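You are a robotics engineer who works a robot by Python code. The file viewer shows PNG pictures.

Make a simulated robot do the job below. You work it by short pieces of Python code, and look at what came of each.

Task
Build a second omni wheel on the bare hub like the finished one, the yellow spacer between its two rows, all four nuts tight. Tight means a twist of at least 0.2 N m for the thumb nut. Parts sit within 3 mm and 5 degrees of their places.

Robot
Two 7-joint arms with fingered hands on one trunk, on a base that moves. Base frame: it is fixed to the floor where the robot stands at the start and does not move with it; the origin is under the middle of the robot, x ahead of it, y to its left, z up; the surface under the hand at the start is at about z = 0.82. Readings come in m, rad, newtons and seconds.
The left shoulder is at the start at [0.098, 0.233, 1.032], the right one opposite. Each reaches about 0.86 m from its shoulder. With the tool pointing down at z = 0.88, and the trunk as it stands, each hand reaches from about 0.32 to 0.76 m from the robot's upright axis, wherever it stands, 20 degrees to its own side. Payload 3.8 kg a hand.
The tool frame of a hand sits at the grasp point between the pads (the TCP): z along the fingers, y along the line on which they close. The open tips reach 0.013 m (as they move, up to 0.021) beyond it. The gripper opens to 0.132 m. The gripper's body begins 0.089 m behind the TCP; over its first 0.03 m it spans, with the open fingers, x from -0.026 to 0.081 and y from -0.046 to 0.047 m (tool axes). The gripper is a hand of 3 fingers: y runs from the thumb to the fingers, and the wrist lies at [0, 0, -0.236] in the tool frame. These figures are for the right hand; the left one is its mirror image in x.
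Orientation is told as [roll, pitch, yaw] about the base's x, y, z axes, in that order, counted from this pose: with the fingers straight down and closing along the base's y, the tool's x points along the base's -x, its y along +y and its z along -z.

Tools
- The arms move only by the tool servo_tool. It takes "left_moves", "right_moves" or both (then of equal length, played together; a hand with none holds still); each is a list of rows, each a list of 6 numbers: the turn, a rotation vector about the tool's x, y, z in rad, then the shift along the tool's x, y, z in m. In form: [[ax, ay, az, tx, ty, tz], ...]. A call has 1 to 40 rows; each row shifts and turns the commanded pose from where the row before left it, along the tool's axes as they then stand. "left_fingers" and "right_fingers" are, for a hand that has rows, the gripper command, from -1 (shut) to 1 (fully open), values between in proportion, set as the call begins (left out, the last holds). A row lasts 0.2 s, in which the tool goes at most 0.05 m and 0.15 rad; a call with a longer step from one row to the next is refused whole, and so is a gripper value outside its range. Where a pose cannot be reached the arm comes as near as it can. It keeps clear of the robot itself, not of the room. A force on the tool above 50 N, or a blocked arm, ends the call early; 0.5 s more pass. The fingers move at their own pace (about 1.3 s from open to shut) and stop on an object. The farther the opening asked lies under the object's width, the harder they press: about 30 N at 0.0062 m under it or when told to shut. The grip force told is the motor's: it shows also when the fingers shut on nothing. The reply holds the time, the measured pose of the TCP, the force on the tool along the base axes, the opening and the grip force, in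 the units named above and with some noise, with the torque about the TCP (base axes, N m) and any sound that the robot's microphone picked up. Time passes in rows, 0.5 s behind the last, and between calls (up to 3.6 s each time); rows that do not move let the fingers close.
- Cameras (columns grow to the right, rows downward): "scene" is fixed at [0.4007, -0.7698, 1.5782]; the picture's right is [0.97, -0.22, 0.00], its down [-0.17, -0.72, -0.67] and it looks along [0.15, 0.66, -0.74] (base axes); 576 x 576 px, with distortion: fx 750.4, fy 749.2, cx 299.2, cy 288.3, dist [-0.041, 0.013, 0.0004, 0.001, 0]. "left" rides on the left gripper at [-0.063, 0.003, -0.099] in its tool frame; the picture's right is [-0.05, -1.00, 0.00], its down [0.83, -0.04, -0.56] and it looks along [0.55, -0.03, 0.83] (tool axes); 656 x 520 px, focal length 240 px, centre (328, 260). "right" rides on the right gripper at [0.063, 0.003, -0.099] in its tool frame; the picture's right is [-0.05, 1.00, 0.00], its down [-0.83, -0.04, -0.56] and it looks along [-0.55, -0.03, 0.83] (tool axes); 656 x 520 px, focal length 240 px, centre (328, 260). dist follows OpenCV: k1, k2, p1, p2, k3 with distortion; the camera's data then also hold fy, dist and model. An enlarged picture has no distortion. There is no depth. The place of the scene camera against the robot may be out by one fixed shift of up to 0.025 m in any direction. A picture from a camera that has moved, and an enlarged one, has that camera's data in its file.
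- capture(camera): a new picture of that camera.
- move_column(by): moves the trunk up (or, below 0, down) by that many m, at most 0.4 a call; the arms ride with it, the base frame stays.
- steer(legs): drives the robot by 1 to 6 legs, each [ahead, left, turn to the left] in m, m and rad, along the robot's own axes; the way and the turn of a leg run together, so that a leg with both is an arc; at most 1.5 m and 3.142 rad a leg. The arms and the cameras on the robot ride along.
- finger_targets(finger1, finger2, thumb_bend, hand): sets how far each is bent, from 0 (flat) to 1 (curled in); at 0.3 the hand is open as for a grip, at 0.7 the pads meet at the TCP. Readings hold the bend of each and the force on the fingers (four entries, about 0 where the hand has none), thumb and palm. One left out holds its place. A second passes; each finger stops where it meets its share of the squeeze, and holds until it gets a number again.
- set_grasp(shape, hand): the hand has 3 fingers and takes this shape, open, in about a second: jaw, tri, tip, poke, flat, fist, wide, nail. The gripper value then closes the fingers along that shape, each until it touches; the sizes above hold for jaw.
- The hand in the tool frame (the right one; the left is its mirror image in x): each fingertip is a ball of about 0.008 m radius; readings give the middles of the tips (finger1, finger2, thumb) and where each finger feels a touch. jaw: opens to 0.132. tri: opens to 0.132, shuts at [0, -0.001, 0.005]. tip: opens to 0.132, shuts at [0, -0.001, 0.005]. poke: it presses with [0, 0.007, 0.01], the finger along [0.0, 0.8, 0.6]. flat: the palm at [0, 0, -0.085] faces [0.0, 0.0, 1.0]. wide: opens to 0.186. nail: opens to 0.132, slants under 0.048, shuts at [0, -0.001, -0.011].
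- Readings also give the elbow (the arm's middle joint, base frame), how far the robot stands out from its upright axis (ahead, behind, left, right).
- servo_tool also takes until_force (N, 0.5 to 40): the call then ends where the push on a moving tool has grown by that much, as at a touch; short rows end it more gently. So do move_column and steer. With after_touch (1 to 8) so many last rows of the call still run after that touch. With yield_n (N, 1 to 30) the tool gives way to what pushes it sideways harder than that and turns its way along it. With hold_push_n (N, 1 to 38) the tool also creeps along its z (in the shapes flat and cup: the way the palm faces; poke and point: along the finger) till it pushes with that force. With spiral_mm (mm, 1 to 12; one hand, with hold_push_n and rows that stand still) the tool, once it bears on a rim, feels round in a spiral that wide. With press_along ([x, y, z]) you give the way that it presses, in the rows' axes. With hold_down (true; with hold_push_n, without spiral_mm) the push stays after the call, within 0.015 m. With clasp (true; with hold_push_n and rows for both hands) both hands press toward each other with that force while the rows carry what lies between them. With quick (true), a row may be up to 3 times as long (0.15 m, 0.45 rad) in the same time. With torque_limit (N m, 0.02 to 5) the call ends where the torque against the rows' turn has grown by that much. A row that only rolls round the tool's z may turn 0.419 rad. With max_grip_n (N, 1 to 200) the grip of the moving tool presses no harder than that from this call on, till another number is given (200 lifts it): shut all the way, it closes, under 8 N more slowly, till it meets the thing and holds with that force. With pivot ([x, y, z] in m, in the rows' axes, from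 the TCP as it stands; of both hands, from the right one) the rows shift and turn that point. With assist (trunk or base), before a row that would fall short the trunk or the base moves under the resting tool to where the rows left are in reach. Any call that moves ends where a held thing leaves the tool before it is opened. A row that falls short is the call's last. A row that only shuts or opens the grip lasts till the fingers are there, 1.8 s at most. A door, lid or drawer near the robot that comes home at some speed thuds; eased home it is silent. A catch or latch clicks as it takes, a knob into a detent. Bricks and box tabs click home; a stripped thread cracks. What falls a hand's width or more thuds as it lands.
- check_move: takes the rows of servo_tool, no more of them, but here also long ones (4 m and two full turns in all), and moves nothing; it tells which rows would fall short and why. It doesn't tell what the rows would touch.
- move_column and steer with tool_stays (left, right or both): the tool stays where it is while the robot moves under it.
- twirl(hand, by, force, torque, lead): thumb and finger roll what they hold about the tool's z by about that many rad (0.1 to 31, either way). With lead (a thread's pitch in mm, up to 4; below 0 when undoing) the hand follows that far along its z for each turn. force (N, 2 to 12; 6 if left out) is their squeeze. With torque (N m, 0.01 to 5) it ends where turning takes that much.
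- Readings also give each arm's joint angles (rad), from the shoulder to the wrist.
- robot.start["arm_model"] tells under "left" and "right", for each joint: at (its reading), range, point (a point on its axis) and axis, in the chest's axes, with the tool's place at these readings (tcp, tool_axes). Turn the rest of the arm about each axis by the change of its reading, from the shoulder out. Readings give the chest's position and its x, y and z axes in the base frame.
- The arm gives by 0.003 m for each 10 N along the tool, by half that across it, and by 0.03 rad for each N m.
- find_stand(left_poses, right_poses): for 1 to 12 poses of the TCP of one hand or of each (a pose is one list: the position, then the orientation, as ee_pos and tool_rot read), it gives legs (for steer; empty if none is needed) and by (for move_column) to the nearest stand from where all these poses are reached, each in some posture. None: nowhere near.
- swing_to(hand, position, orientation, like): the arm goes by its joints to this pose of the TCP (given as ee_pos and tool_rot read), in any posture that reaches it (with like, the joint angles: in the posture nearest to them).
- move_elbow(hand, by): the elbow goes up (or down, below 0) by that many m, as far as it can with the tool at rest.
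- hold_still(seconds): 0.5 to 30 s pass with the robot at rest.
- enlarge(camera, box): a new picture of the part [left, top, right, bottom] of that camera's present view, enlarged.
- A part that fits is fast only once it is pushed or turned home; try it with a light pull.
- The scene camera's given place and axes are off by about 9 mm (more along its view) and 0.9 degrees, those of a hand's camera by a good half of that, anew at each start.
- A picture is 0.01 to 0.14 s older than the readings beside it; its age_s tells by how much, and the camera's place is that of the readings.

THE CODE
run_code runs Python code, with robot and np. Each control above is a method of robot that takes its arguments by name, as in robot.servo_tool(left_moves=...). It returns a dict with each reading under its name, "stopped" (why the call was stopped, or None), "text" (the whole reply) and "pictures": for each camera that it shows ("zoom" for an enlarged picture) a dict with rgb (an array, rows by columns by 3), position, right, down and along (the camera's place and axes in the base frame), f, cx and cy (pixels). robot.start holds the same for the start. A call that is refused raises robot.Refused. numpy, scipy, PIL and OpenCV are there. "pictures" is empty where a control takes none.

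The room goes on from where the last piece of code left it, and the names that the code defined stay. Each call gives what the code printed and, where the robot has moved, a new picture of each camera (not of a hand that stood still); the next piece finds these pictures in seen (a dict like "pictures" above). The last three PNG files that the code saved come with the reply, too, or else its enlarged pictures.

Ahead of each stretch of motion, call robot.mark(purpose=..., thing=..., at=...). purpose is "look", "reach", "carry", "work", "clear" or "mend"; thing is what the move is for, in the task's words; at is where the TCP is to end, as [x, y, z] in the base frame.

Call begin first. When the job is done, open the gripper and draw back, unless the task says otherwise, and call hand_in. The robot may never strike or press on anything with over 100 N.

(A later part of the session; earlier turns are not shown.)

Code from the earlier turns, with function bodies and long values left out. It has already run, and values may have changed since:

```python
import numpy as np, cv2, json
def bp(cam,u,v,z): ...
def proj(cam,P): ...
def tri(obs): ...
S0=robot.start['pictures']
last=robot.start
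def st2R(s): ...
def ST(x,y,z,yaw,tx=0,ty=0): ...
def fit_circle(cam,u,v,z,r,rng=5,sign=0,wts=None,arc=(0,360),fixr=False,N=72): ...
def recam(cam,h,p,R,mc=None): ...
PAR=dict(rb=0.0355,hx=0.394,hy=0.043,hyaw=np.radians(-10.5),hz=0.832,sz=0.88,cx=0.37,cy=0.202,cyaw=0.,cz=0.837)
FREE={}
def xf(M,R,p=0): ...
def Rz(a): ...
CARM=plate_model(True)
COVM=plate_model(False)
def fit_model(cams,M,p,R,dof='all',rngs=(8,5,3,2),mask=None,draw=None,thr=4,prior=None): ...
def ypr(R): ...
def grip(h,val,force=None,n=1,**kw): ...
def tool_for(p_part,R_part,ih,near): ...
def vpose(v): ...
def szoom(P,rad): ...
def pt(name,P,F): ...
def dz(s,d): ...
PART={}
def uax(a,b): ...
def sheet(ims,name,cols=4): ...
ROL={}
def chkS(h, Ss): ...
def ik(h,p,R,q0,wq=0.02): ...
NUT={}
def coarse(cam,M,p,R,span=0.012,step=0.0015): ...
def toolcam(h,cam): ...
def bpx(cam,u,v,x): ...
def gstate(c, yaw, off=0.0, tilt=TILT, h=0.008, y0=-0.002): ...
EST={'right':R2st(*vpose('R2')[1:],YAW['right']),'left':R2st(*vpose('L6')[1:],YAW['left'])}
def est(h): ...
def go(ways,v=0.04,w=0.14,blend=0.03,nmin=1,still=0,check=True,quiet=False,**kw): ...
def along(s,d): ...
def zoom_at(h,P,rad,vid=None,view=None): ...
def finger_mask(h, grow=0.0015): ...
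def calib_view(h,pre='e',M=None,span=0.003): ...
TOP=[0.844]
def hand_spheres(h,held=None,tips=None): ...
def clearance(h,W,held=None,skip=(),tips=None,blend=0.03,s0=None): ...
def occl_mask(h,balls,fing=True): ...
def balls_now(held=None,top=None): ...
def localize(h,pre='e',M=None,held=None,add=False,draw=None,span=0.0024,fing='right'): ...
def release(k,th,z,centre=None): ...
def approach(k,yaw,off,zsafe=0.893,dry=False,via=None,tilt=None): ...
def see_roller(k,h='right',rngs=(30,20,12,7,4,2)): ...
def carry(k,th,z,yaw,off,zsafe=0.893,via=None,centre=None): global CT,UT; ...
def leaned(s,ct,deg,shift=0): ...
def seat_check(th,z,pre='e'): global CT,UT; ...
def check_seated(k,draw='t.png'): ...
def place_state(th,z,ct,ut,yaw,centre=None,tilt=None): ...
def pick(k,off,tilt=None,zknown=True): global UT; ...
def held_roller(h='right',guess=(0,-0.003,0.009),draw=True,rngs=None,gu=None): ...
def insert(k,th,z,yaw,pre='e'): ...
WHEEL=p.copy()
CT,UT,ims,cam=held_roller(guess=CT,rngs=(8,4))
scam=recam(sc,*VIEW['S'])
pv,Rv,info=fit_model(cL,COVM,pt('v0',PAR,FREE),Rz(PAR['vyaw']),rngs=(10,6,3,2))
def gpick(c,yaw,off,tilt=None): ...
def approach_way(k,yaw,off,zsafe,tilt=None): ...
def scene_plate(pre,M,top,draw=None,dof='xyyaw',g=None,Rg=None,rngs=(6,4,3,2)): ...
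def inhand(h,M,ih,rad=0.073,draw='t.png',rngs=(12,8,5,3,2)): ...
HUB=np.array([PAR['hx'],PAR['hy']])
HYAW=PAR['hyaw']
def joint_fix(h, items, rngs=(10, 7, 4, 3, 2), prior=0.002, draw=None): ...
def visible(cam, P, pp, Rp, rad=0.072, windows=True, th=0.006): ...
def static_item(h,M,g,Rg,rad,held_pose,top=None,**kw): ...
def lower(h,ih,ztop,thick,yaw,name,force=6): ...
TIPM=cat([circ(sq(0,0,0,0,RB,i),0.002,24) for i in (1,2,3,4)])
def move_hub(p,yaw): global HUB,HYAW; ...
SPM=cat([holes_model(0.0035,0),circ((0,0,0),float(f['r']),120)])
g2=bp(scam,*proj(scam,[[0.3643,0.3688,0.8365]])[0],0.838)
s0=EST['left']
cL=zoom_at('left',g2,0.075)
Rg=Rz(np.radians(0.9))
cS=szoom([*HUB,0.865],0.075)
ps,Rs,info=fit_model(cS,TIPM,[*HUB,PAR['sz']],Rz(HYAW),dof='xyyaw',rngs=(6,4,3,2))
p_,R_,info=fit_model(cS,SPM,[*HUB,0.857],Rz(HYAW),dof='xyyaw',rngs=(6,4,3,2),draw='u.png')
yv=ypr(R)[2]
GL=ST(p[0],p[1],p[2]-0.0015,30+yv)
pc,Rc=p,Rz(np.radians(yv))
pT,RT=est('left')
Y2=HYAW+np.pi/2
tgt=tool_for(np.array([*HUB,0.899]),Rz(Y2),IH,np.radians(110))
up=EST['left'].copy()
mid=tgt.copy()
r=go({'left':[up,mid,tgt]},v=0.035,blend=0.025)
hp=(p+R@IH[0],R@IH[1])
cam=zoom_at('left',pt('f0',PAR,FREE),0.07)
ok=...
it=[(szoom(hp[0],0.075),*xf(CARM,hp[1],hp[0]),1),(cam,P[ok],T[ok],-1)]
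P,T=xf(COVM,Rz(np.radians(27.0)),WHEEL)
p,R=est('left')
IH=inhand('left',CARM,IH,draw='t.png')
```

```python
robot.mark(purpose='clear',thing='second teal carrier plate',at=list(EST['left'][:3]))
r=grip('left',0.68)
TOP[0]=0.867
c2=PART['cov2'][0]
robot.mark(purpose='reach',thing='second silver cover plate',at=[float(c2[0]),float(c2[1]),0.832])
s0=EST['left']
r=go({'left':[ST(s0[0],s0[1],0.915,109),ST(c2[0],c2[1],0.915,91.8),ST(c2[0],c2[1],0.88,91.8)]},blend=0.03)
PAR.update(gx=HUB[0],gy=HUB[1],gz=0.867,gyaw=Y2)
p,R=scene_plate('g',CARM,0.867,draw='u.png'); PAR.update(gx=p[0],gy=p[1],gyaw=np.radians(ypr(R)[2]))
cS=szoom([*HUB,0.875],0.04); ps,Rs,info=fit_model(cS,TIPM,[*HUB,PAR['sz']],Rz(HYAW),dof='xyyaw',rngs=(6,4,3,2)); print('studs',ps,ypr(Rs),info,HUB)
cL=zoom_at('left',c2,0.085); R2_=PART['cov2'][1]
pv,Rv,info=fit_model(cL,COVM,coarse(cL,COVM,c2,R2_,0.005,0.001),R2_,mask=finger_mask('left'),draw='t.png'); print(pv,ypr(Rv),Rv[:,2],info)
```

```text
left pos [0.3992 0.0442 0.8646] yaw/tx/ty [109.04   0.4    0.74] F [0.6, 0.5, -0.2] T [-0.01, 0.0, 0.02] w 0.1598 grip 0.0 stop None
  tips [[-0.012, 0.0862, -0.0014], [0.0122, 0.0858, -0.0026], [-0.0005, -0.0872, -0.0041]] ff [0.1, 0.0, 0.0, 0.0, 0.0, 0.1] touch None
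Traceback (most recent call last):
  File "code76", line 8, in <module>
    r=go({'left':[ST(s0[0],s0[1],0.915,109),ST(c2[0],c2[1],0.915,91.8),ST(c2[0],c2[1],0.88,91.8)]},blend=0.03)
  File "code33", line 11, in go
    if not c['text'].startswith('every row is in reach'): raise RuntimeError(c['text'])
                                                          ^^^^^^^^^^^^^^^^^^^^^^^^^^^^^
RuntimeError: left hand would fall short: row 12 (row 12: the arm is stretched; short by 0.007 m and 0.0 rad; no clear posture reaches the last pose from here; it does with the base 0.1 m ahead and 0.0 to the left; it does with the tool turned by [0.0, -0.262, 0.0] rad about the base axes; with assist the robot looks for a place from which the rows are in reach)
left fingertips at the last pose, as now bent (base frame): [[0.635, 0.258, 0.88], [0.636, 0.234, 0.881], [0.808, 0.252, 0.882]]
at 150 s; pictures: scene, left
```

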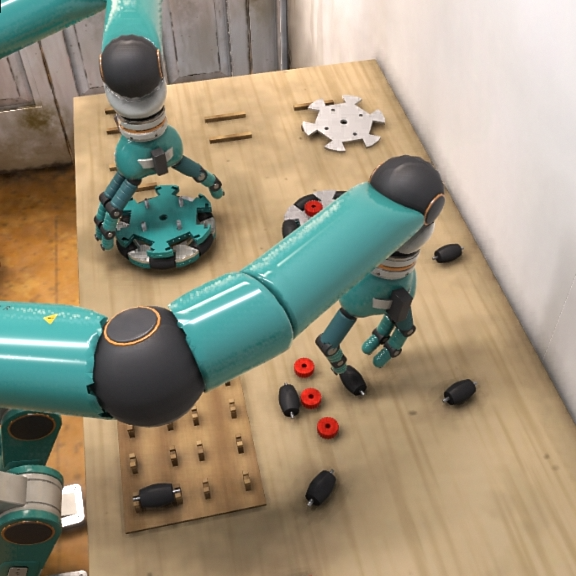

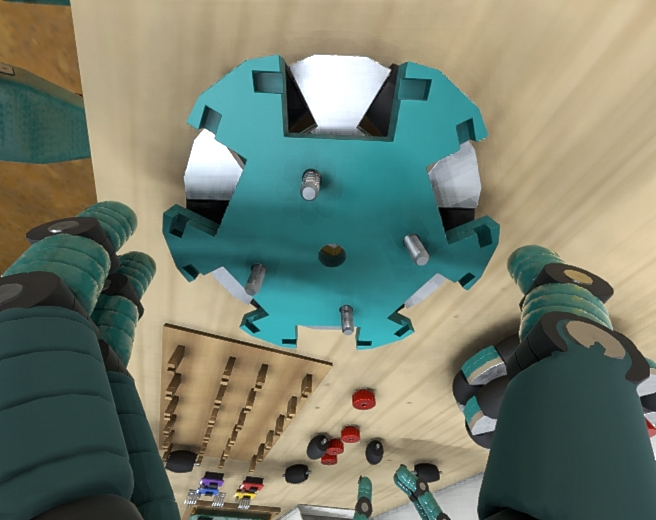

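```python
PAR.update(gx=HUB[0],gy=HUB[1],gz=0.867,gyaw=Y2)
def shifted(S,d): return [s-np.array([d,0,0,0,0,0]) for s in S]
G1=np.degrees(HYAW)+60
u0=np.array([-1.,0,0]); c0=np.array([0,-0.002,0.009])
for d in (0.0,0.06,0.08):
    print('--- base ahead',d)
    for k in range(6):
        th=G1+60*k; s=place_state(th,0.865,c0,u0,(th-90)%360,HUB)
        print('win',round(th),chkS('right',shifted([ST(0.5,-0.1,0.92,200),ST(0.45,-0.02,0.92,np.degrees(s[3])*0.7+60),dz(s,0.05),s],d))[:140])
    for k,yaw in (('e',191.8),('e',11.8),('i',198),('i',18),('l',179),('j',223.8),('h',86.6)):
        G=gpick(ROL[k][:3],yaw,0); print(k,yaw,chkS('right',shifted([ST(0.55,-0.2,0.92,yaw*0.7+60),dz(G,0.05),G],d))[:140])
    print('cov2',chkS('left',shifted([ST(0.5,0.1,0.915,100),ST(c2[0],c2[1],0.905,91.8),ST(c2[0],c2[1],0.83,91.8,0,6),ST(c2[0],c2[1],0.905,91.8),ST(*HUB,0.91,110),ST(*HUB,0.87,110)],d))[:140])
print(last['stands out'])
```

```text
--- base ahead 0.0
win 50 right hand would fall short: row 5, 6 (row 5: the arm would meet the other arm; short by 0.089 m and 0.576 rad; the last pose is in reach wi
win 110 right hand would fall short: row 6, 7, 8 (row 6: the arm would meet the other arm; short by 0.063 m and 0.454 rad; the last pose is in reach
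win 170 right hand would fall short: row 5, 6 (row 5: the arm would meet the other arm; short by 0.124 m and 0.663 rad; another posture of the arm r
win 230 every row is in reach
win 290 every row is in reach
win 350 every row is in reach
e 191.8 right hand would fall short: row 4, 5 (row 4: the arm is stretched; short by 0.089 m and 0.07 rad; no clear posture reaches the last pose fr
e 11.8 right hand would fall short: row 7, 8 (row 7: the arm is stretched; short by 0.076 m and 0.279 rad; no clear posture reaches the last pose f
i 198 right hand would fall short: row 3, 4 (row 3: the arm is stretched; short by 0.02 m and 0.017 rad; no clear posture reaches the last pose fr
i 18 every row is in reach
l 179 every row is in reach
j 223.8 every row is in reach
h 86.6 every row is in reach
cov2 left hand would fall short: row 2, 3, 4 (row 2: the arm is stretched; short by 0.013 m and 0.0 rad; another posture of the arm reaches the l
--- base ahead 0.06
win 50 right hand would fall short: row 4, 5, 6 (row 4: the arm would meet the other arm; short by 0.034 m and 0.524 rad; the last pose is in reach
win 110 right hand would fall short: row 5, 6, 7, 8 (row 5: the arm would meet the other arm; short by 0.007 m and 0.14 rad; another posture of the 
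win 170 right hand would fall short: row 4, 5, 6 (row 4: the arm would meet the other arm; short by 0.006 m and 0.087 rad; another posture of the ar
win 230 right hand would fall short: row 3, 4, 5 (row 3: the arm would meet the other arm; short by 0.013 m and 0.105 rad; the last pose is in reach
win 290 right hand would fall short: row 3 (row 3: the arm would meet the other arm; short by 0.009 m and 0.0 rad; another posture of the arm reache
win 350 right hand would fall short: row 3, 4, 5 (row 3: the arm would meet the other arm; short by 0.009 m and 0.07 rad; another posture of the arm
e 191.8 right hand would fall short: row 4, 5 (row 4: the arm is stretched; short by 0.024 m and 0.017 rad; no clear posture reaches the last pose f
e 11.8 right hand would fall short: row 7, 8 (row 7: the arm is stretched; short by 0.02 m and 0.07 rad; no clear posture reaches the last pose fro
i 198 every row is in reach
i 18 every row is in reach
l 179 every row is in reach
j 223.8 every row is in reach
h 86.6 every row is in reach
cov2 every row is in reach
--- base ahead 0.08
win 50 right hand would fall short: row 4, 5, 6 (row 4: the arm would meet the other arm; short by 0.041 m and 0.628 rad; the last pose is in reach
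win 110 right hand would fall short: row 6, 7, 8 (row 6: the arm would meet the other arm; short by 0.072 m and 0.524 rad; another posture of the ar
win 170 every row is in reach
win 230 right hand would fall short: row 3, 4, 5 (row 3: the arm would meet the other arm; short by 0.012 m and 0.087 rad; the last pose is in reach
win 290 every row is in reach
win 350 right hand would fall short: row 3, 4, 5 (row 3: the arm would meet the other arm; short by 0.021 m and 0.157 rad; the last pose is in reach
e 191.8 every row is in reach
e 11.8 every row is in reach
i 198 every row is in reach
i 18 every row is in reach
l 179 every row is in reach
j 223.8 every row is in reach
h 86.6 every row is in reach
cov2 every row is in reach
[0.691, 0.283, 0.402, 0.463]
at 150 s; pictures: scene
```

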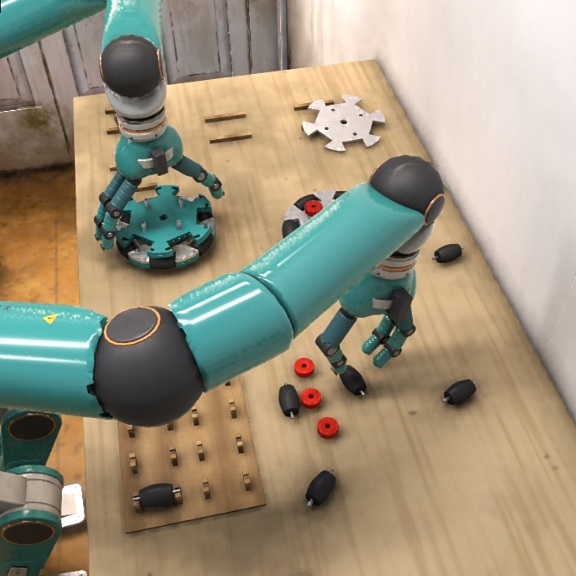

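```python
robot.mark(purpose='reach',thing='second silver cover plate',at=[float(c2[0]),float(c2[1]),0.832])
s0=EST['left']
r=go({'left':[ST(s0[0],s0[1],0.915,109),ST(0.636,c2[1],0.915,91.8),ST(0.636,c2[1],0.89,91.8)]},blend=0.03)
p,R=scene_plate('g',CARM,0.867,draw='u.png'); PAR.update(gx=p[0],gy=p[1],gyaw=np.radians(ypr(R)[2]))
cS=szoom([*HUB,0.875],0.04); ps,Rs,info=fit_model(cS,TIPM,[*HUB,PAR['sz']],Rz(HYAW),dof='xyyaw',rngs=(6,4,3,2)); print('studs',ps,ypr(Rs),info,HUB)
for d in (0.0,0.085):
    print('--- base ahead',d)
    for k in range(6):
        th=G1+60*k; s=place_state(th,0.865,c0,u0,(th-90)%360,HUB)
        print('win',round(th),chkS('right',shifted([ST(0.5,-0.1,0.92,200),ST(0.45,-0.02,0.92,np.degrees(s[3])*0.7+60),dz(s,0.05),s],d))[:170])
    for i in (1,2,3,4):
        q=pt('s%d'%i,PAR,FREE); print('nut',i,chkS('right',shifted([ST(0.5,-0.1,0.92,200),ST(q[0],q[1],0.92,180),ST(q[0],q[1],0.88,180)],d))[:170])
print(tri([(scam,35,410),(recam(S0['right'],*vpose('R0')),490,15)]))
```

```text
left pos [0.6363 0.2495 0.8895] yaw/tx/ty [91.96 -0.4   0.23] F [0.3, -0.7, 0.8] T [0.01, 0.02, -0.03] w 0.1599 grip 0.0 stop None
scene: off mm [-0.13  0.31  0.  ] [ 0.    0.   79.42] {'med': 0.34, 'inl': 463, 'n': 520}
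studs [0.4014 0.0424 0.8811] [  0.    0.  -10.3] {'med': 0.25, 'inl': 92, 'n': 96} [0.4014 0.0424]
--- base ahead 0.0
win 50 every row is in reach
win 110 every row is in reach
win 170 every row is in reach
win 230 every row is in reach
win 290 every row is in reach
win 350 every row is in reach
nut 1 every row is in reach
nut 2 every row is in reach
nut 3 every row is in reach
nut 4 every row is in reach
--- base ahead 0.085
win 50 every row is in reach
win 110 every row is in reach
win 170 every row is in reach
win 230 right hand would fall short: row 4, 5 (row 4: joint 4 at its end (1 is at the shoulder); short by 0.01 m and 0.052 rad; the last pose is in reach with the trunk moved by 
win 290 every row is in reach
win 350 every row is in reach
nut 1 every row is in reach
nut 2 every row is in reach
nut 3 every row is in reach
nut 4 every row is in reach
(array([0.0952, 0.1323, 0.356 ]), [0.001583034152582257, 0.001583034152582305])
at 153 s; pictures: scene, left, u.png
```

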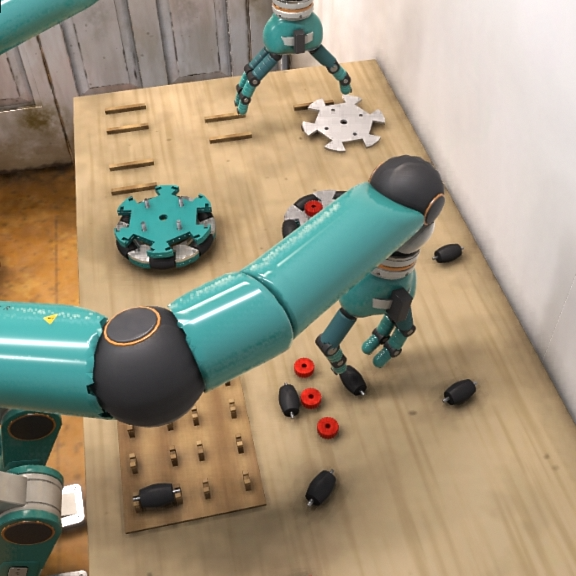

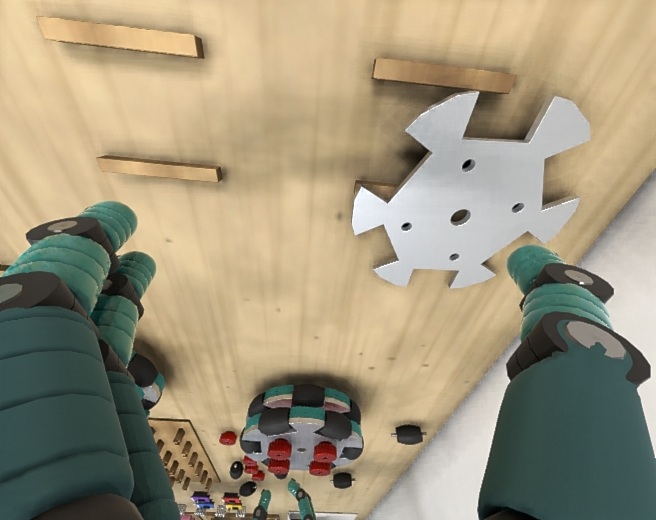

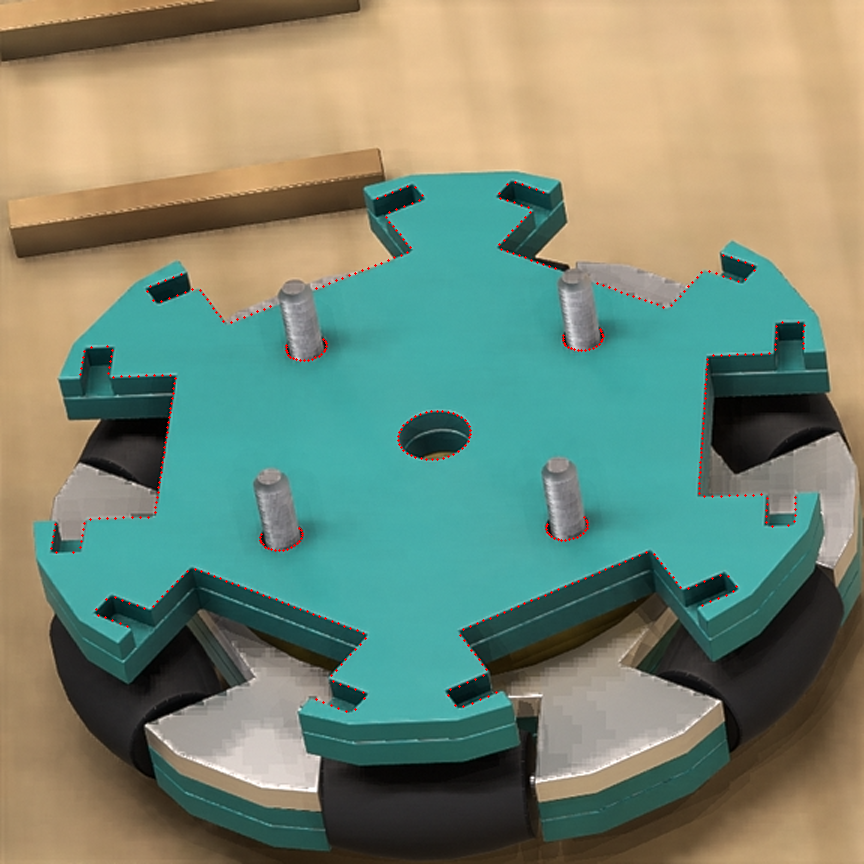

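```python
G1=np.degrees(PAR['gyaw'])-30; print(G1)
Z2=0.8645; GC=[PAR['gx'],PAR['gy']]
def place_cycle(k,th,yaw,off,zsafe,tilt=None):
    global CT,UT
    pick(k,off,tilt)
    carry(k,th,Z2,yaw,off,zsafe=zsafe,centre=[PAR['gx'],PAR['gy']])
    CT,UT,ims,cam=held_roller(guess=CT,rngs=(8,4))
    assert localize('right',pre='g',held=CT,draw='u.png') is not None
    insert(k,th,Z2,yaw,pre='g')
robot.mark(purpose='reach',thing='roller',at=list(gpick(ROL['g'][:3],286.8,-0.003)[:3]))
place_cycle('g',G1,G1+270,-0.003,0.915)
approach('j',223.8,0,zsafe=0.915)
x,info,ims=see_roller('j'); sheet(ims,'t.png',1)
```

```text
49.420000000000016
g seen [ 0.5904 -0.2608  0.8344] [106.8   0. ] diff mm [1.4 0.3 2.4] {'med': 0.47, 'inl': 102, 'n': 121}
right pos [ 0.592  -0.2574  0.84  ] yaw/tx/ty [286.6   10.03   0.  ] F [-0.8, -0.7, 1.6] T [-0.03, 0.04, 0.05] w 0.0152 grip 7.9 stop None
  tips [[0.0124, 0.0148, 0.0055], [-0.0121, 0.0171, 0.005], [-0.0003, -0.0167, 0.004]] ff [3.2, 3.7, 0.0, 0.1, 8.4, 0.0] touch [[0.01, 0.0099, 0.0064], [-0.0103, 0.0114, 0.0054], [0.0003, -0.0105, 0.0061]]
in hand mm [-3.6 -0.   8.6] axis [-1.    -0.01   0.003] {'med': 0.43, 'inl': 68, 'n': 89}
clearance {'table': 5.1, 'plate': -0.5, 'stud': 4.2, 'rc': 4.1, 'rk': 2.6}
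right pos [0.4443 0.0986 0.8899] yaw/tx/ty [320.    19.82  -0.06] F [-0.1, -0.5, 0.6] T [0.01, 0.03, -0.01] w 0.0146 grip 8.0 stop None
in hand mm [-3.5  0.4  8.9] axis [-1.    -0.007  0.014] {'med': 0.37, 'inl': 82, 'n': 89}
right sees plate off by mm [ 0.46 -0.03  0.94] yaw 0.01 {'med': 0.27, 'inl': 320, 'n': 360}
right pos [0.4408 0.0937 0.8743] yaw/tx/ty [319.96  20.05  -0.58] F [1.5, -0.1, 2.5] T [-0.05, 0.0, 0.01] w 0.0152 grip 8.2 stop None
right sees plate off by mm [ 0.15 -0.19 -0.81] yaw 0.05 {'med': 0.24, 'inl': 310, 'n': 353}
in hand mm [-3.7  0.2  9.1] axis [-1.    -0.004  0.015] {'med': 0.37, 'inl': 60, 'n': 83}
roller off seat (radial, along, up) mm [ 0.47 -0.17  1.3 ] skew 0.1 pitch -0.2
right pos [0.4404 0.0922 0.8718] yaw/tx/ty [319.78  20.17  -0.64] F [0.1, 0.3, 0.0] T [0.04, 0.02, -0.02] w 0.0328 grip 0.1 stop None
  tips [[0.0122, 0.0251, 0.0049], [-0.0117, 0.0243, 0.0063], [0.0001, -0.026, 0.0043]] ff [0.1, 0.0, 0.1, 0.1, 0.0, 0.1] touch None
g seat error mm [0.3 0.6 1.3] deg [ 0.3 -0.5] {'med': 0.3, 'inl': 57, 'n': 72}
clearance {'table': 2.3, 'plate': 4.3, 'stud': 2.1, 'rj': 4.5, 'rg': 4.5}
right pos [ 0.5231 -0.3953  0.8701] yaw/tx/ty [224.09  10.14  -0.06] F [0.3, -0.6, 0.2] T [0.01, -0.02, 0.01] w 0.0334 grip 0.1 stop None
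j seen [ 0.5177 -0.3878  0.8328] [43.5  0.3] diff mm [1.1 0.8 0.8] {'med': 0.35, 'inl': 115, 'n': 128}
at 166 s; pictures: scene, right, held.png, seated.png, t.png
```

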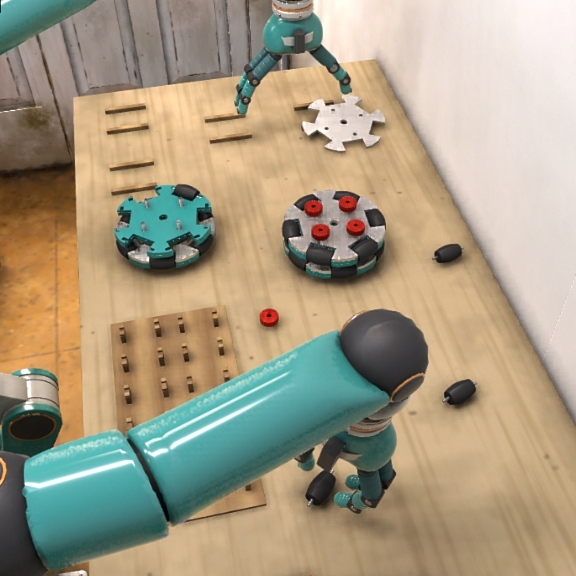

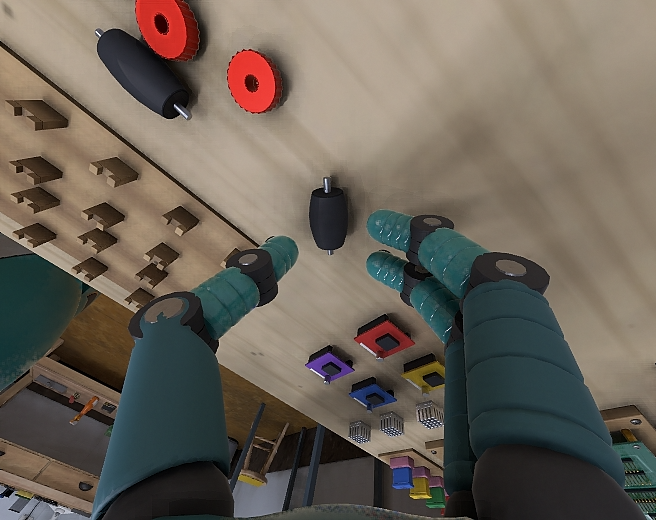

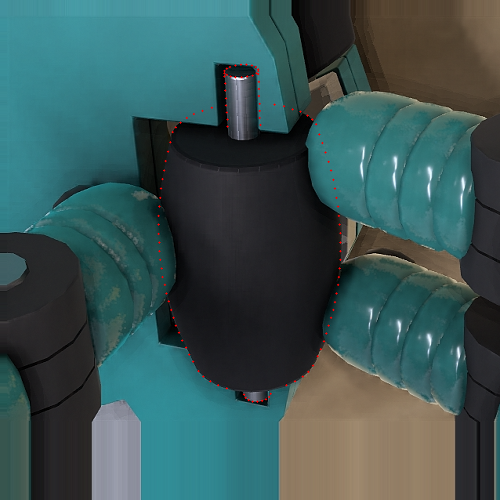

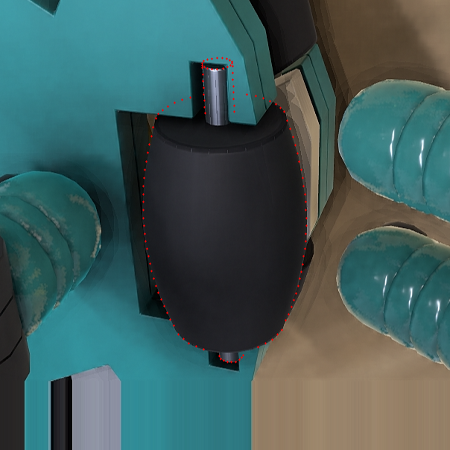

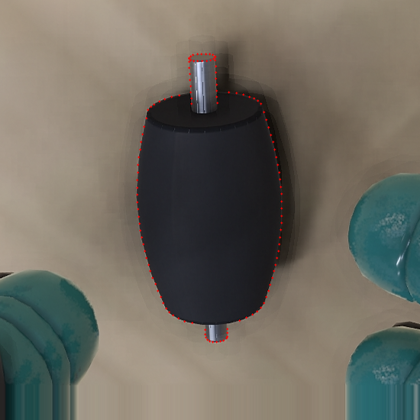

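```python
def pick(k,off,tilt=None):
    global UT
    x,info,ims=see_roller(k)
    if info['med']>0.8 or info['inl']<55 or np.linalg.norm((x-ROL[k])[:3])>0.006: sheet(ims,'t.png',1); raise RuntimeError('roller not where expected')
    yaw=np.degrees(EST['right'][3]); a=np.degrees(x[3]); a=yaw+(a-yaw+90)%180-90
    c=x[:3].copy(); c[2]=0.85*c[2]+0.15*ROL[k][2]
    G=gpick(c,a,off,tilt); go({'right':[G]},v=0.012,quiet=True); UT=st2R(G).T@uax(np.radians(a),0)
    r=grip('right',-1,8,n=3)
    if not(0.012<r['right_width']<0.024): raise RuntimeError('grip')
place_cycle('j',G1+300,G1+210,0,0.905)
approach('l',179.2,-0.0025,zsafe=0.91,tilt=3)
x,info,ims=see_roller('l'); sheet(ims,'t.png',1)
```

```text
j seen [ 0.5177 -0.3878  0.8328] [43.5  0.4] diff mm [1.1 0.8 0.8] {'med': 0.35, 'inl': 113, 'n': 128}
right pos [ 0.5195 -0.3906  0.8403] yaw/tx/ty [223.39   9.97  -0.17] F [0.3, -0.6, 0.7] T [-0.03, -0.02, 0.01] w 0.0176 grip 8.0 stop None
  tips [[0.0115, 0.0149, 0.0053], [-0.0122, 0.0143, 0.0049], [0.0005, -0.0194, 0.0039]] ff [3.5, 3.7, 0.0, 0.0, 7.2, 0.0] touch [[0.0101, 0.0085, 0.006], [-0.0105, 0.0093, 0.005], [0.0001, -0.0117, 0.0052]]
in hand mm [ 0.3 -1.2  8.5] axis [-1.    -0.005 -0.006] {'med': 0.32, 'inl': 78, 'n': 93}
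clearance {'table': 5.1, 'plate': 0.1, 'rd': 3.9, 'rc': 2.5}
right pos [0.4726 0.0279 0.8903] yaw/tx/ty [259.57  19.94   0.7 ] F [-0.3, -1.0, -0.1] T [0.03, 0.0, -0.01] w 0.0172 grip 8.0 stop None
in hand mm [ 0.4 -1.1  8.6] axis [-1.    -0.003 -0.002] {'med': 0.23, 'inl': 81, 'n': 90}
right sees plate off by mm [-1.16  0.31 -2.48] yaw -0.03 {'med': 0.28, 'inl': 308, 'n': 347}
right pos [0.4636 0.0293 0.873 ] yaw/tx/ty [259.53  19.94   0.18] F [4.1, 0.2, 0.5] T [-0.03, 0.02, -0.04] w 0.017 grip 8.1 stop stopped in row 8 (right hand): the force on the tool changed by as much as was asked; the commanded pose now lies on the row's line, as far along as the tool got
right sees plate off by mm [ 0.48 -0.16 -0.22] yaw 0.24 {'med': 0.24, 'inl': 304, 'n': 346}
in hand mm [ 0.4 -0.7  8.6] axis [-1.     0.003 -0.009] {'med': 0.32, 'inl': 66, 'n': 82}
roller off seat (radial, along, up) mm [-0.23 -0.7   0.87] skew 0.2 pitch 0.3
right pos [0.4614 0.0299 0.8712] yaw/tx/ty [259.53  19.94   0.18] F [0.7, 0.0, -0.2] T [0.0, 0.01, 0.0] w 0.0331 grip 0.0 stop None
  tips [[0.012, 0.0239, 0.0051], [-0.0118, 0.0244, 0.0052], [0.0006, -0.0247, 0.004]] ff [0.0, 0.1, 0.1, 0.0, 0.0, 0.0] touch None
j seat error mm [1.7 0.1 1.3] deg [ 0.3 -4.2] {'med': 0.61, 'inl': 46, 'n': 74}
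clearance {'plate': 2.9, 'rl': 3.3, 'rj': 4.5}
right pos [ 0.3478 -0.3637  0.881 ] yaw/tx/ty [179.33   2.86  -0.06] F [0.2, -0.3, 0.2] T [-0.01, -0.01, 0.01] w 0.0337 grip 0.0 stop None
l seen [ 0.3458 -0.3611  0.8385] [-0.8 -0.4] diff mm [ 1.1 -0.1 -1.5] {'med': 0.44, 'inl': 102, 'n': 123}
at 179 s; pictures: scene, right, held.png, seated.png, t.png
```

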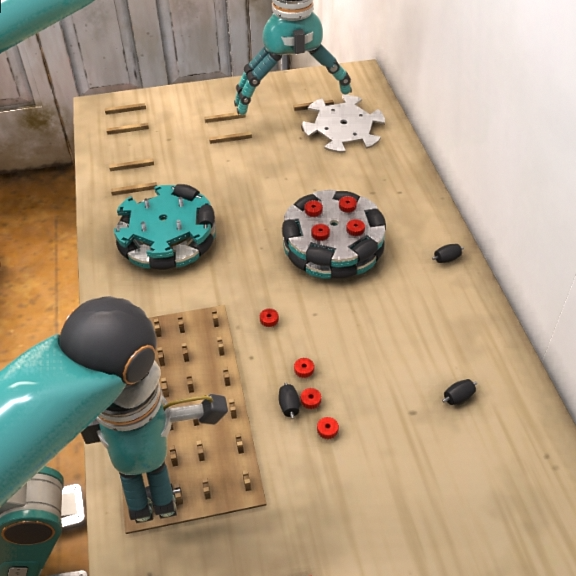

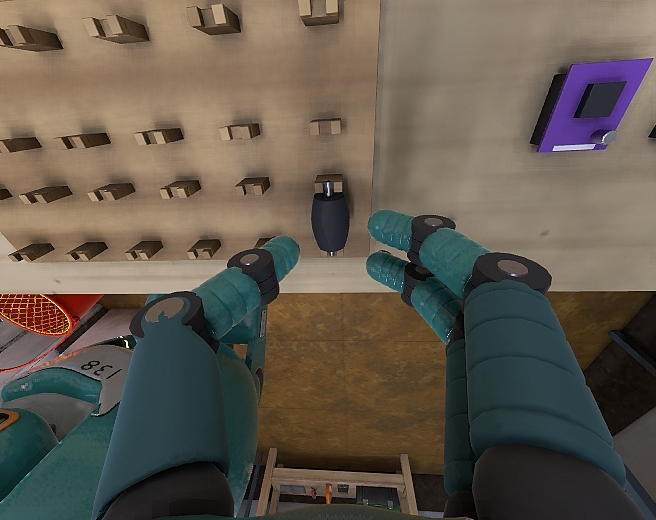

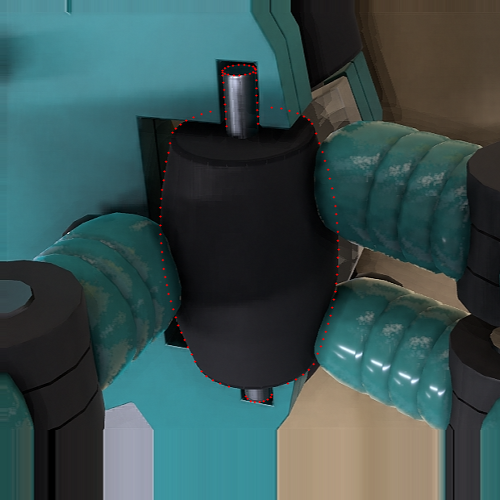

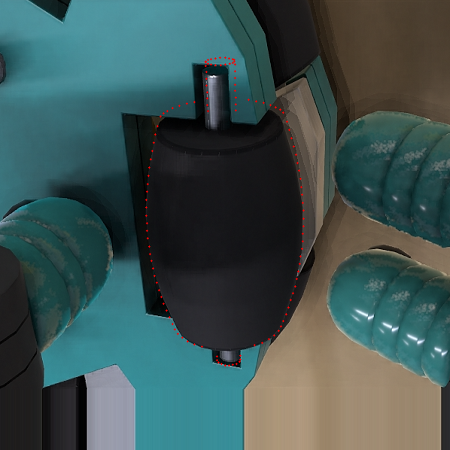

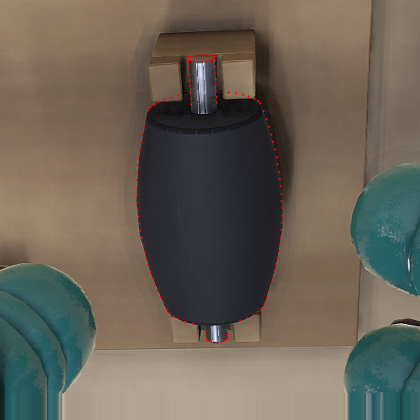

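```python
def recheck_hub(draw=None):
    cS=szoom([*HUB,0.875],0.04); ps,Rs,info=fit_model(cS,TIPM,[*HUB,PAR['sz']],Rz(HYAW),dof='xyyaw',rngs=(8,5,3,2)); print('studs moved mm',(ps[:2]-HUB)*1e3,ypr(Rs)[2],info)
    if info['inl']>55: move_hub(ps,np.radians(ypr(Rs)[2]))
    p,R=scene_plate('g',CARM,0.867,draw=draw); PAR.update(gx=p[0],gy=p[1],gyaw=np.radians(ypr(R)[2]))
recheck_hub(); G1=np.degrees(PAR['gyaw'])-30
place_cycle('l',G1+180,G1+90,-0.0025,0.905,tilt=3)
approach('h',86.6,0,zsafe=0.91,tilt=13,dry=True)
```

```text
studs moved mm [-0.0127  0.0065] -10.29 {'med': 0.23, 'inl': 92, 'n': 96}
scene: off mm [-0.31  0.03  0.  ] [ 0.    0.   79.64] {'med': 0.32, 'inl': 435, 'n': 481}
l seen [ 0.3458 -0.3611  0.8385] [-0.8 -0.4] diff mm [ 1.1 -0.2 -1.5] {'med': 0.45, 'inl': 103, 'n': 124}
right pos [ 0.3495 -0.3648  0.8495] yaw/tx/ty [179.45   2.81  -0.06] F [0.3, 0.4, 0.2] T [0.01, 0.02, 0.01] w 0.0188 grip 6.6 stop None
  tips [[0.0126, 0.0129, 0.0053], [-0.0118, 0.0143, 0.0049], [-0.0001, -0.0204, 0.0042]] ff [2.0, 3.0, 0.0, 0.1, 4.8, 0.0] touch [[0.0099, 0.0075, 0.0063], [-0.0104, 0.0097, 0.0059], [-0.0003, -0.0126, 0.0061]]
in hand mm [-3.5 -2.   9. ] axis [-1.    -0.011 -0.004] {'med': 0.36, 'inl': 74, 'n': 85}
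clearance {'plate': 0.3, 'stud': 3.3, 'rb': 3.5, 'rf': 2.9}
right pos [ 0.3577 -0.0155  0.8916] yaw/tx/ty [140.5   20.05   0.7 ] F [-0.2, 0.2, -0.6] T [0.0, 0.01, 0.01] w 0.0175 grip 8.2 stop None
in hand mm [-3.1 -1.9  9.3] axis [-1.    -0.012  0.009] {'med': 0.4, 'inl': 73, 'n': 90}
right sees plate off by mm [-0.91  0.11 -1.05] yaw -0.01 {'med': 0.21, 'inl': 287, 'n': 320}
right pos [ 0.3614 -0.0077  0.8718] yaw/tx/ty [140.35  20.17  -0.47] F [1.1, -0.1, 0.3] T [0.0, 0.0, 0.0] w 0.0175 grip 8.1 stop None
right sees plate off by mm [ 0.74 -0.06 -0.59] yaw -0.14 {'med': 0.19, 'inl': 286, 'n': 323}
in hand mm [-3.4 -1.9  9.8] axis [-1.    -0.014 -0.022] {'med': 0.58, 'inl': 56, 'n': 86}
roller off seat (radial, along, up) mm [-0.16 -1.04  0.01] skew 0.6 pitch 1.8
right pos [ 0.3602 -0.0088  0.8732] yaw/tx/ty [140.33  20.17  -0.58] F [1.0, -0.5, -0.4] T [-0.02, 0.0, 0.01] w 0.0336 grip 0.0 stop None
  tips [[0.0125, 0.024, 0.0048], [-0.0126, 0.024, 0.007], [-0.0001, -0.0255, 0.0042]] ff [0.1, 0.0, 0.1, 0.0, 0.1, 0.0] touch None
l seat error mm [-0.4 -0.2  1.7] deg [-0.4  1.1] {'med': 0.31, 'inl': 59, 'n': 78}
clearance {'table': 0.3, 'plate': 2.8, 'stud': 0.7, 'rh': 4.0, 'rl': 4.4, 'n3': 4.2}
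at 188 s; pictures: scene, right, u.png, held.png, seated.png
```

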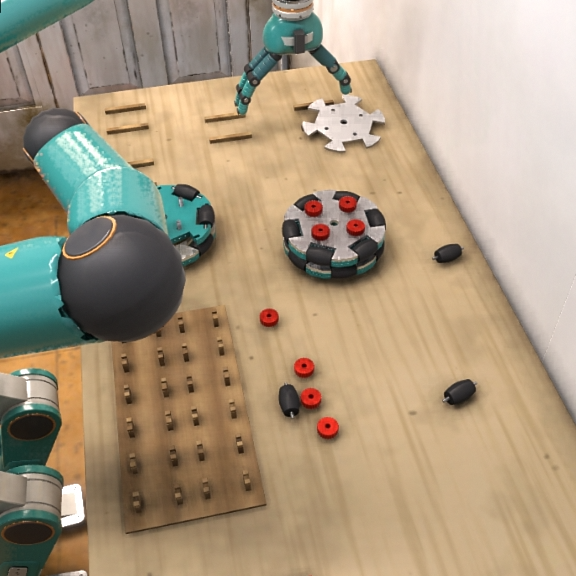

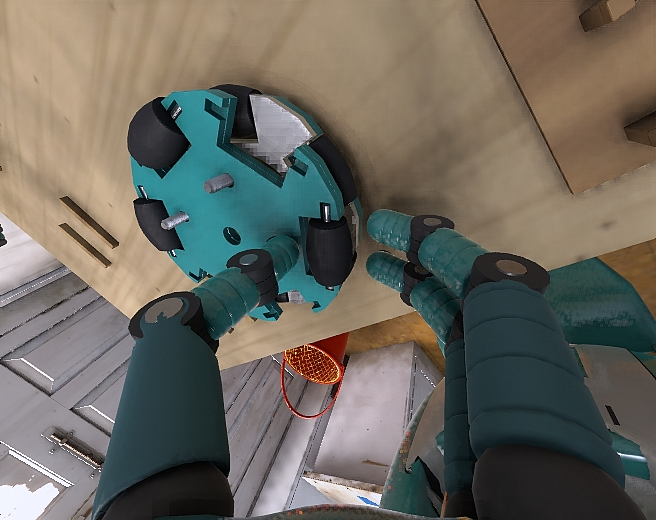

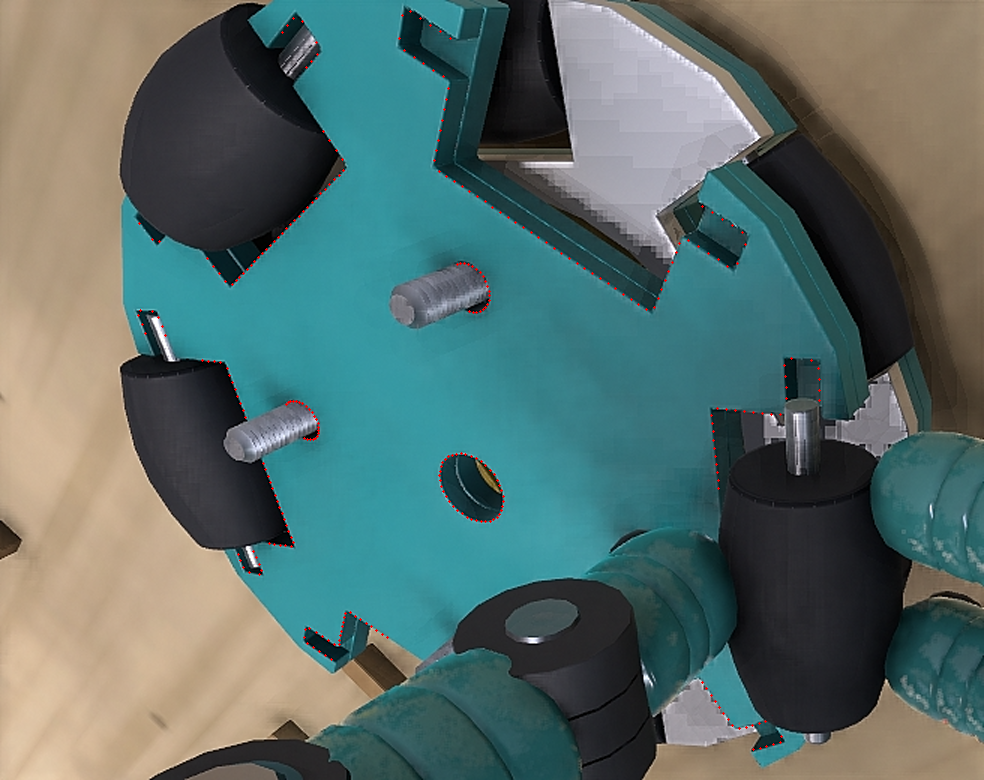

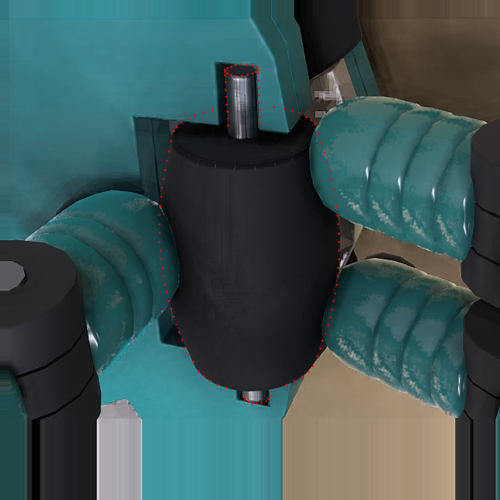

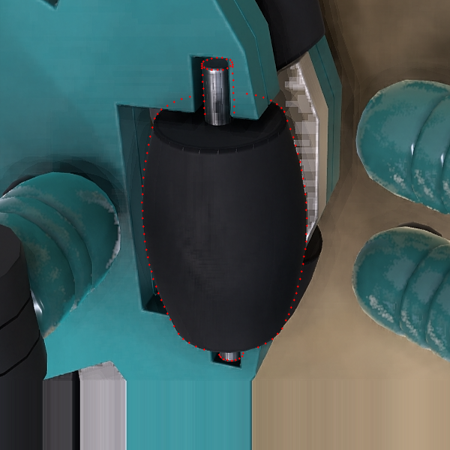

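```python
approach('h',86.6,0,zsafe=0.91,tilt=11.5)
x,info,ims=see_roller('h'); sheet(ims,'t.png',1)
for n in ('n3','n2'):
    cN=zoom_at('right',NUT[n],0.018); f=fit_circle(cN,*proj(cN,[NUT[n]+[0,-0.002,0.002]])[0],0.831,0.0122,rng=25,wts=[1,-1,0],sign=-1); f2=fit_circle(cN,*f['uv'],0.831,0.0031,rng=10)
    print(n,f['r'],f['res'],f2['res'],tri([(cN,*f2['uv']),(scam,*proj(scam,[NUT[n]])[0])]))
```

```text
clearance {'table': 1.0, 'plate': 2.8, 'stud': 0.7, 'rh': 4.0, 'rl': 4.4, 'n3': 3.6}
right pos [ 0.4977 -0.2702  0.8688] yaw/tx/ty [86.22 11.23 -0.12] F [0.6, 0.5, -0.3] T [-0.01, 0.03, 0.01] w 0.0326 grip 0.0 stop None
h seen [ 0.5093 -0.2718  0.8323] [86.8  0.3] diff mm [ 0.8 -0.2  0.3] {'med': 0.43, 'inl': 108, 'n': 131}
n3 0.012326183334360835 0.09912052032625199 0.013085671110032483 (array([ 0.5332, -0.2752,  0.8371]), [0.0007205539890662217, 0.0007205539890661621])
n2 0.01208483694527237 0.09378461824204563 0.020058976988326493 (array([ 0.5353, -0.2322,  0.8392]), [0.00013931543216042208, 0.00013931543216037377])
at 191 s; pictures: scene, right, t.png
```

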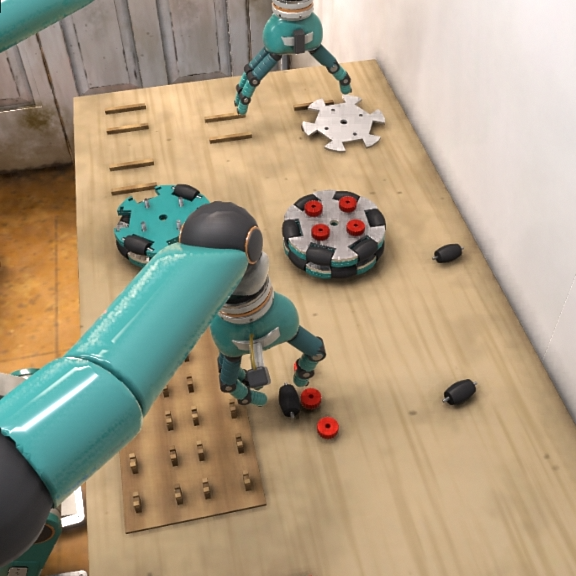

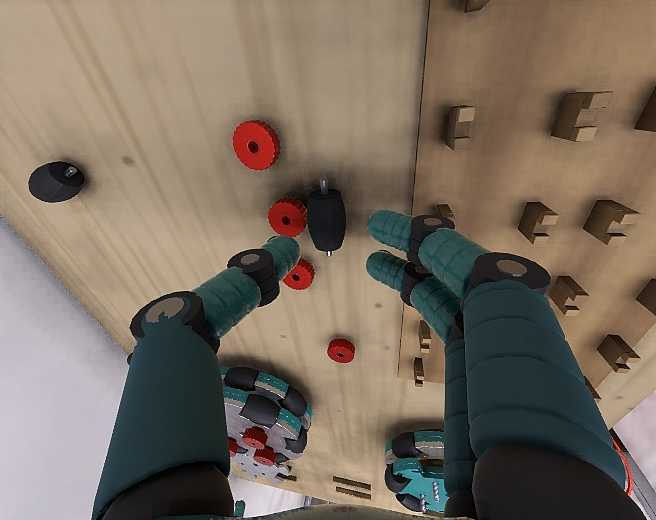

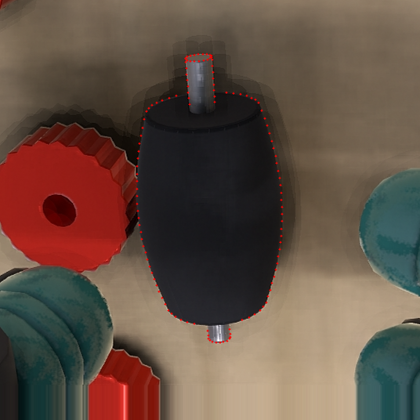

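```python
place_cycle('h',G1+120,G1+30,0,0.905,tilt=11.5)
```

```text
h seen [ 0.5093 -0.2718  0.8323] [86.8  0.3] diff mm [ 0.8 -0.1  0.3] {'med': 0.43, 'inl': 108, 'n': 132}
right pos [ 0.5047 -0.2711  0.8423] yaw/tx/ty [86.68 11.97 -0.06] F [-0.3, 0.1, 2.2] T [0.04, -0.06, 0.0] w 0.0167 grip 5.4 stop None
  tips [[0.0121, 0.014, 0.0048], [-0.0123, 0.0139, 0.0048], [0.0002, -0.0183, 0.0039]] ff [1.8, 2.2, 0.1, 0.0, 5.9, 0.0] touch [[0.0101, 0.0089, 0.0078], [-0.0095, 0.0089, 0.0085], [-0.0001, -0.0145, 0.0072]]
in hand mm [-0.3 -1.2 11.9] axis [-1.    -0.006 -0.007] {'med': 0.33, 'inl': 74, 'n': 92}
clearance {'table': 5.8, 'plate': 3.0, 'stud': 6.8, 'ra': 3.1, 'rf': 3.5, 'rl': 5.6, 'n3': 0.7}
right pos [0.3284 0.0539 0.8928] yaw/tx/ty [80.2  19.94  0.58] F [-0.1, -0.6, -0.3] T [0.03, -0.02, -0.02] w 0.0152 grip 5.0 stop None
in hand mm [-0.4 -1.1 12.6] axis [-1.    -0.005 -0.006] {'med': 0.31, 'inl': 81, 'n': 92}
right sees plate off by mm [1.28 0.62 0.39] yaw -0.32 {'med': 0.29, 'inl': 294, 'n': 330}
right pos [0.3376 0.0548 0.8772] yaw/tx/ty [79.8  19.88  0.58] F [0.9, -0.3, 0.1] T [-0.04, -0.03, -0.03] w 0.0151 grip 4.2 stop None
right sees plate off by mm [-0.07 -0.71 -0.47] yaw -0.21 {'med': 0.32, 'inl': 281, 'n': 326}
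in hand mm [-0.4 -1.1 12.6] axis [-1.    -0.005 -0.007] {'med': 0.32, 'inl': 69, 'n': 87}
roller off seat (radial, along, up) mm [-0.29 -0.78  1.04] skew 0.2 pitch -0.1
right pos [0.3374 0.0548 0.8775] yaw/tx/ty [79.8  19.88  0.58] F [-0.3, 0.3, 0.1] T [0.01, -0.02, 0.03] w 0.034 grip 0.1 stop None
  tips [[0.012, 0.0235, 0.0058], [-0.0127, 0.0241, 0.0043], [0.0, -0.0261, 0.0042]] ff [0.0, 0.0, 0.0, 0.1, 0.1, 0.0] touch None
h seat error mm [-0.2 -0.6  0.8] deg [ 0.8 -4.3] {'med': 1.14, 'inl': 33, 'n': 70}
at 200 s; pictures: scene, right, u.png, held.png, seated.png
```

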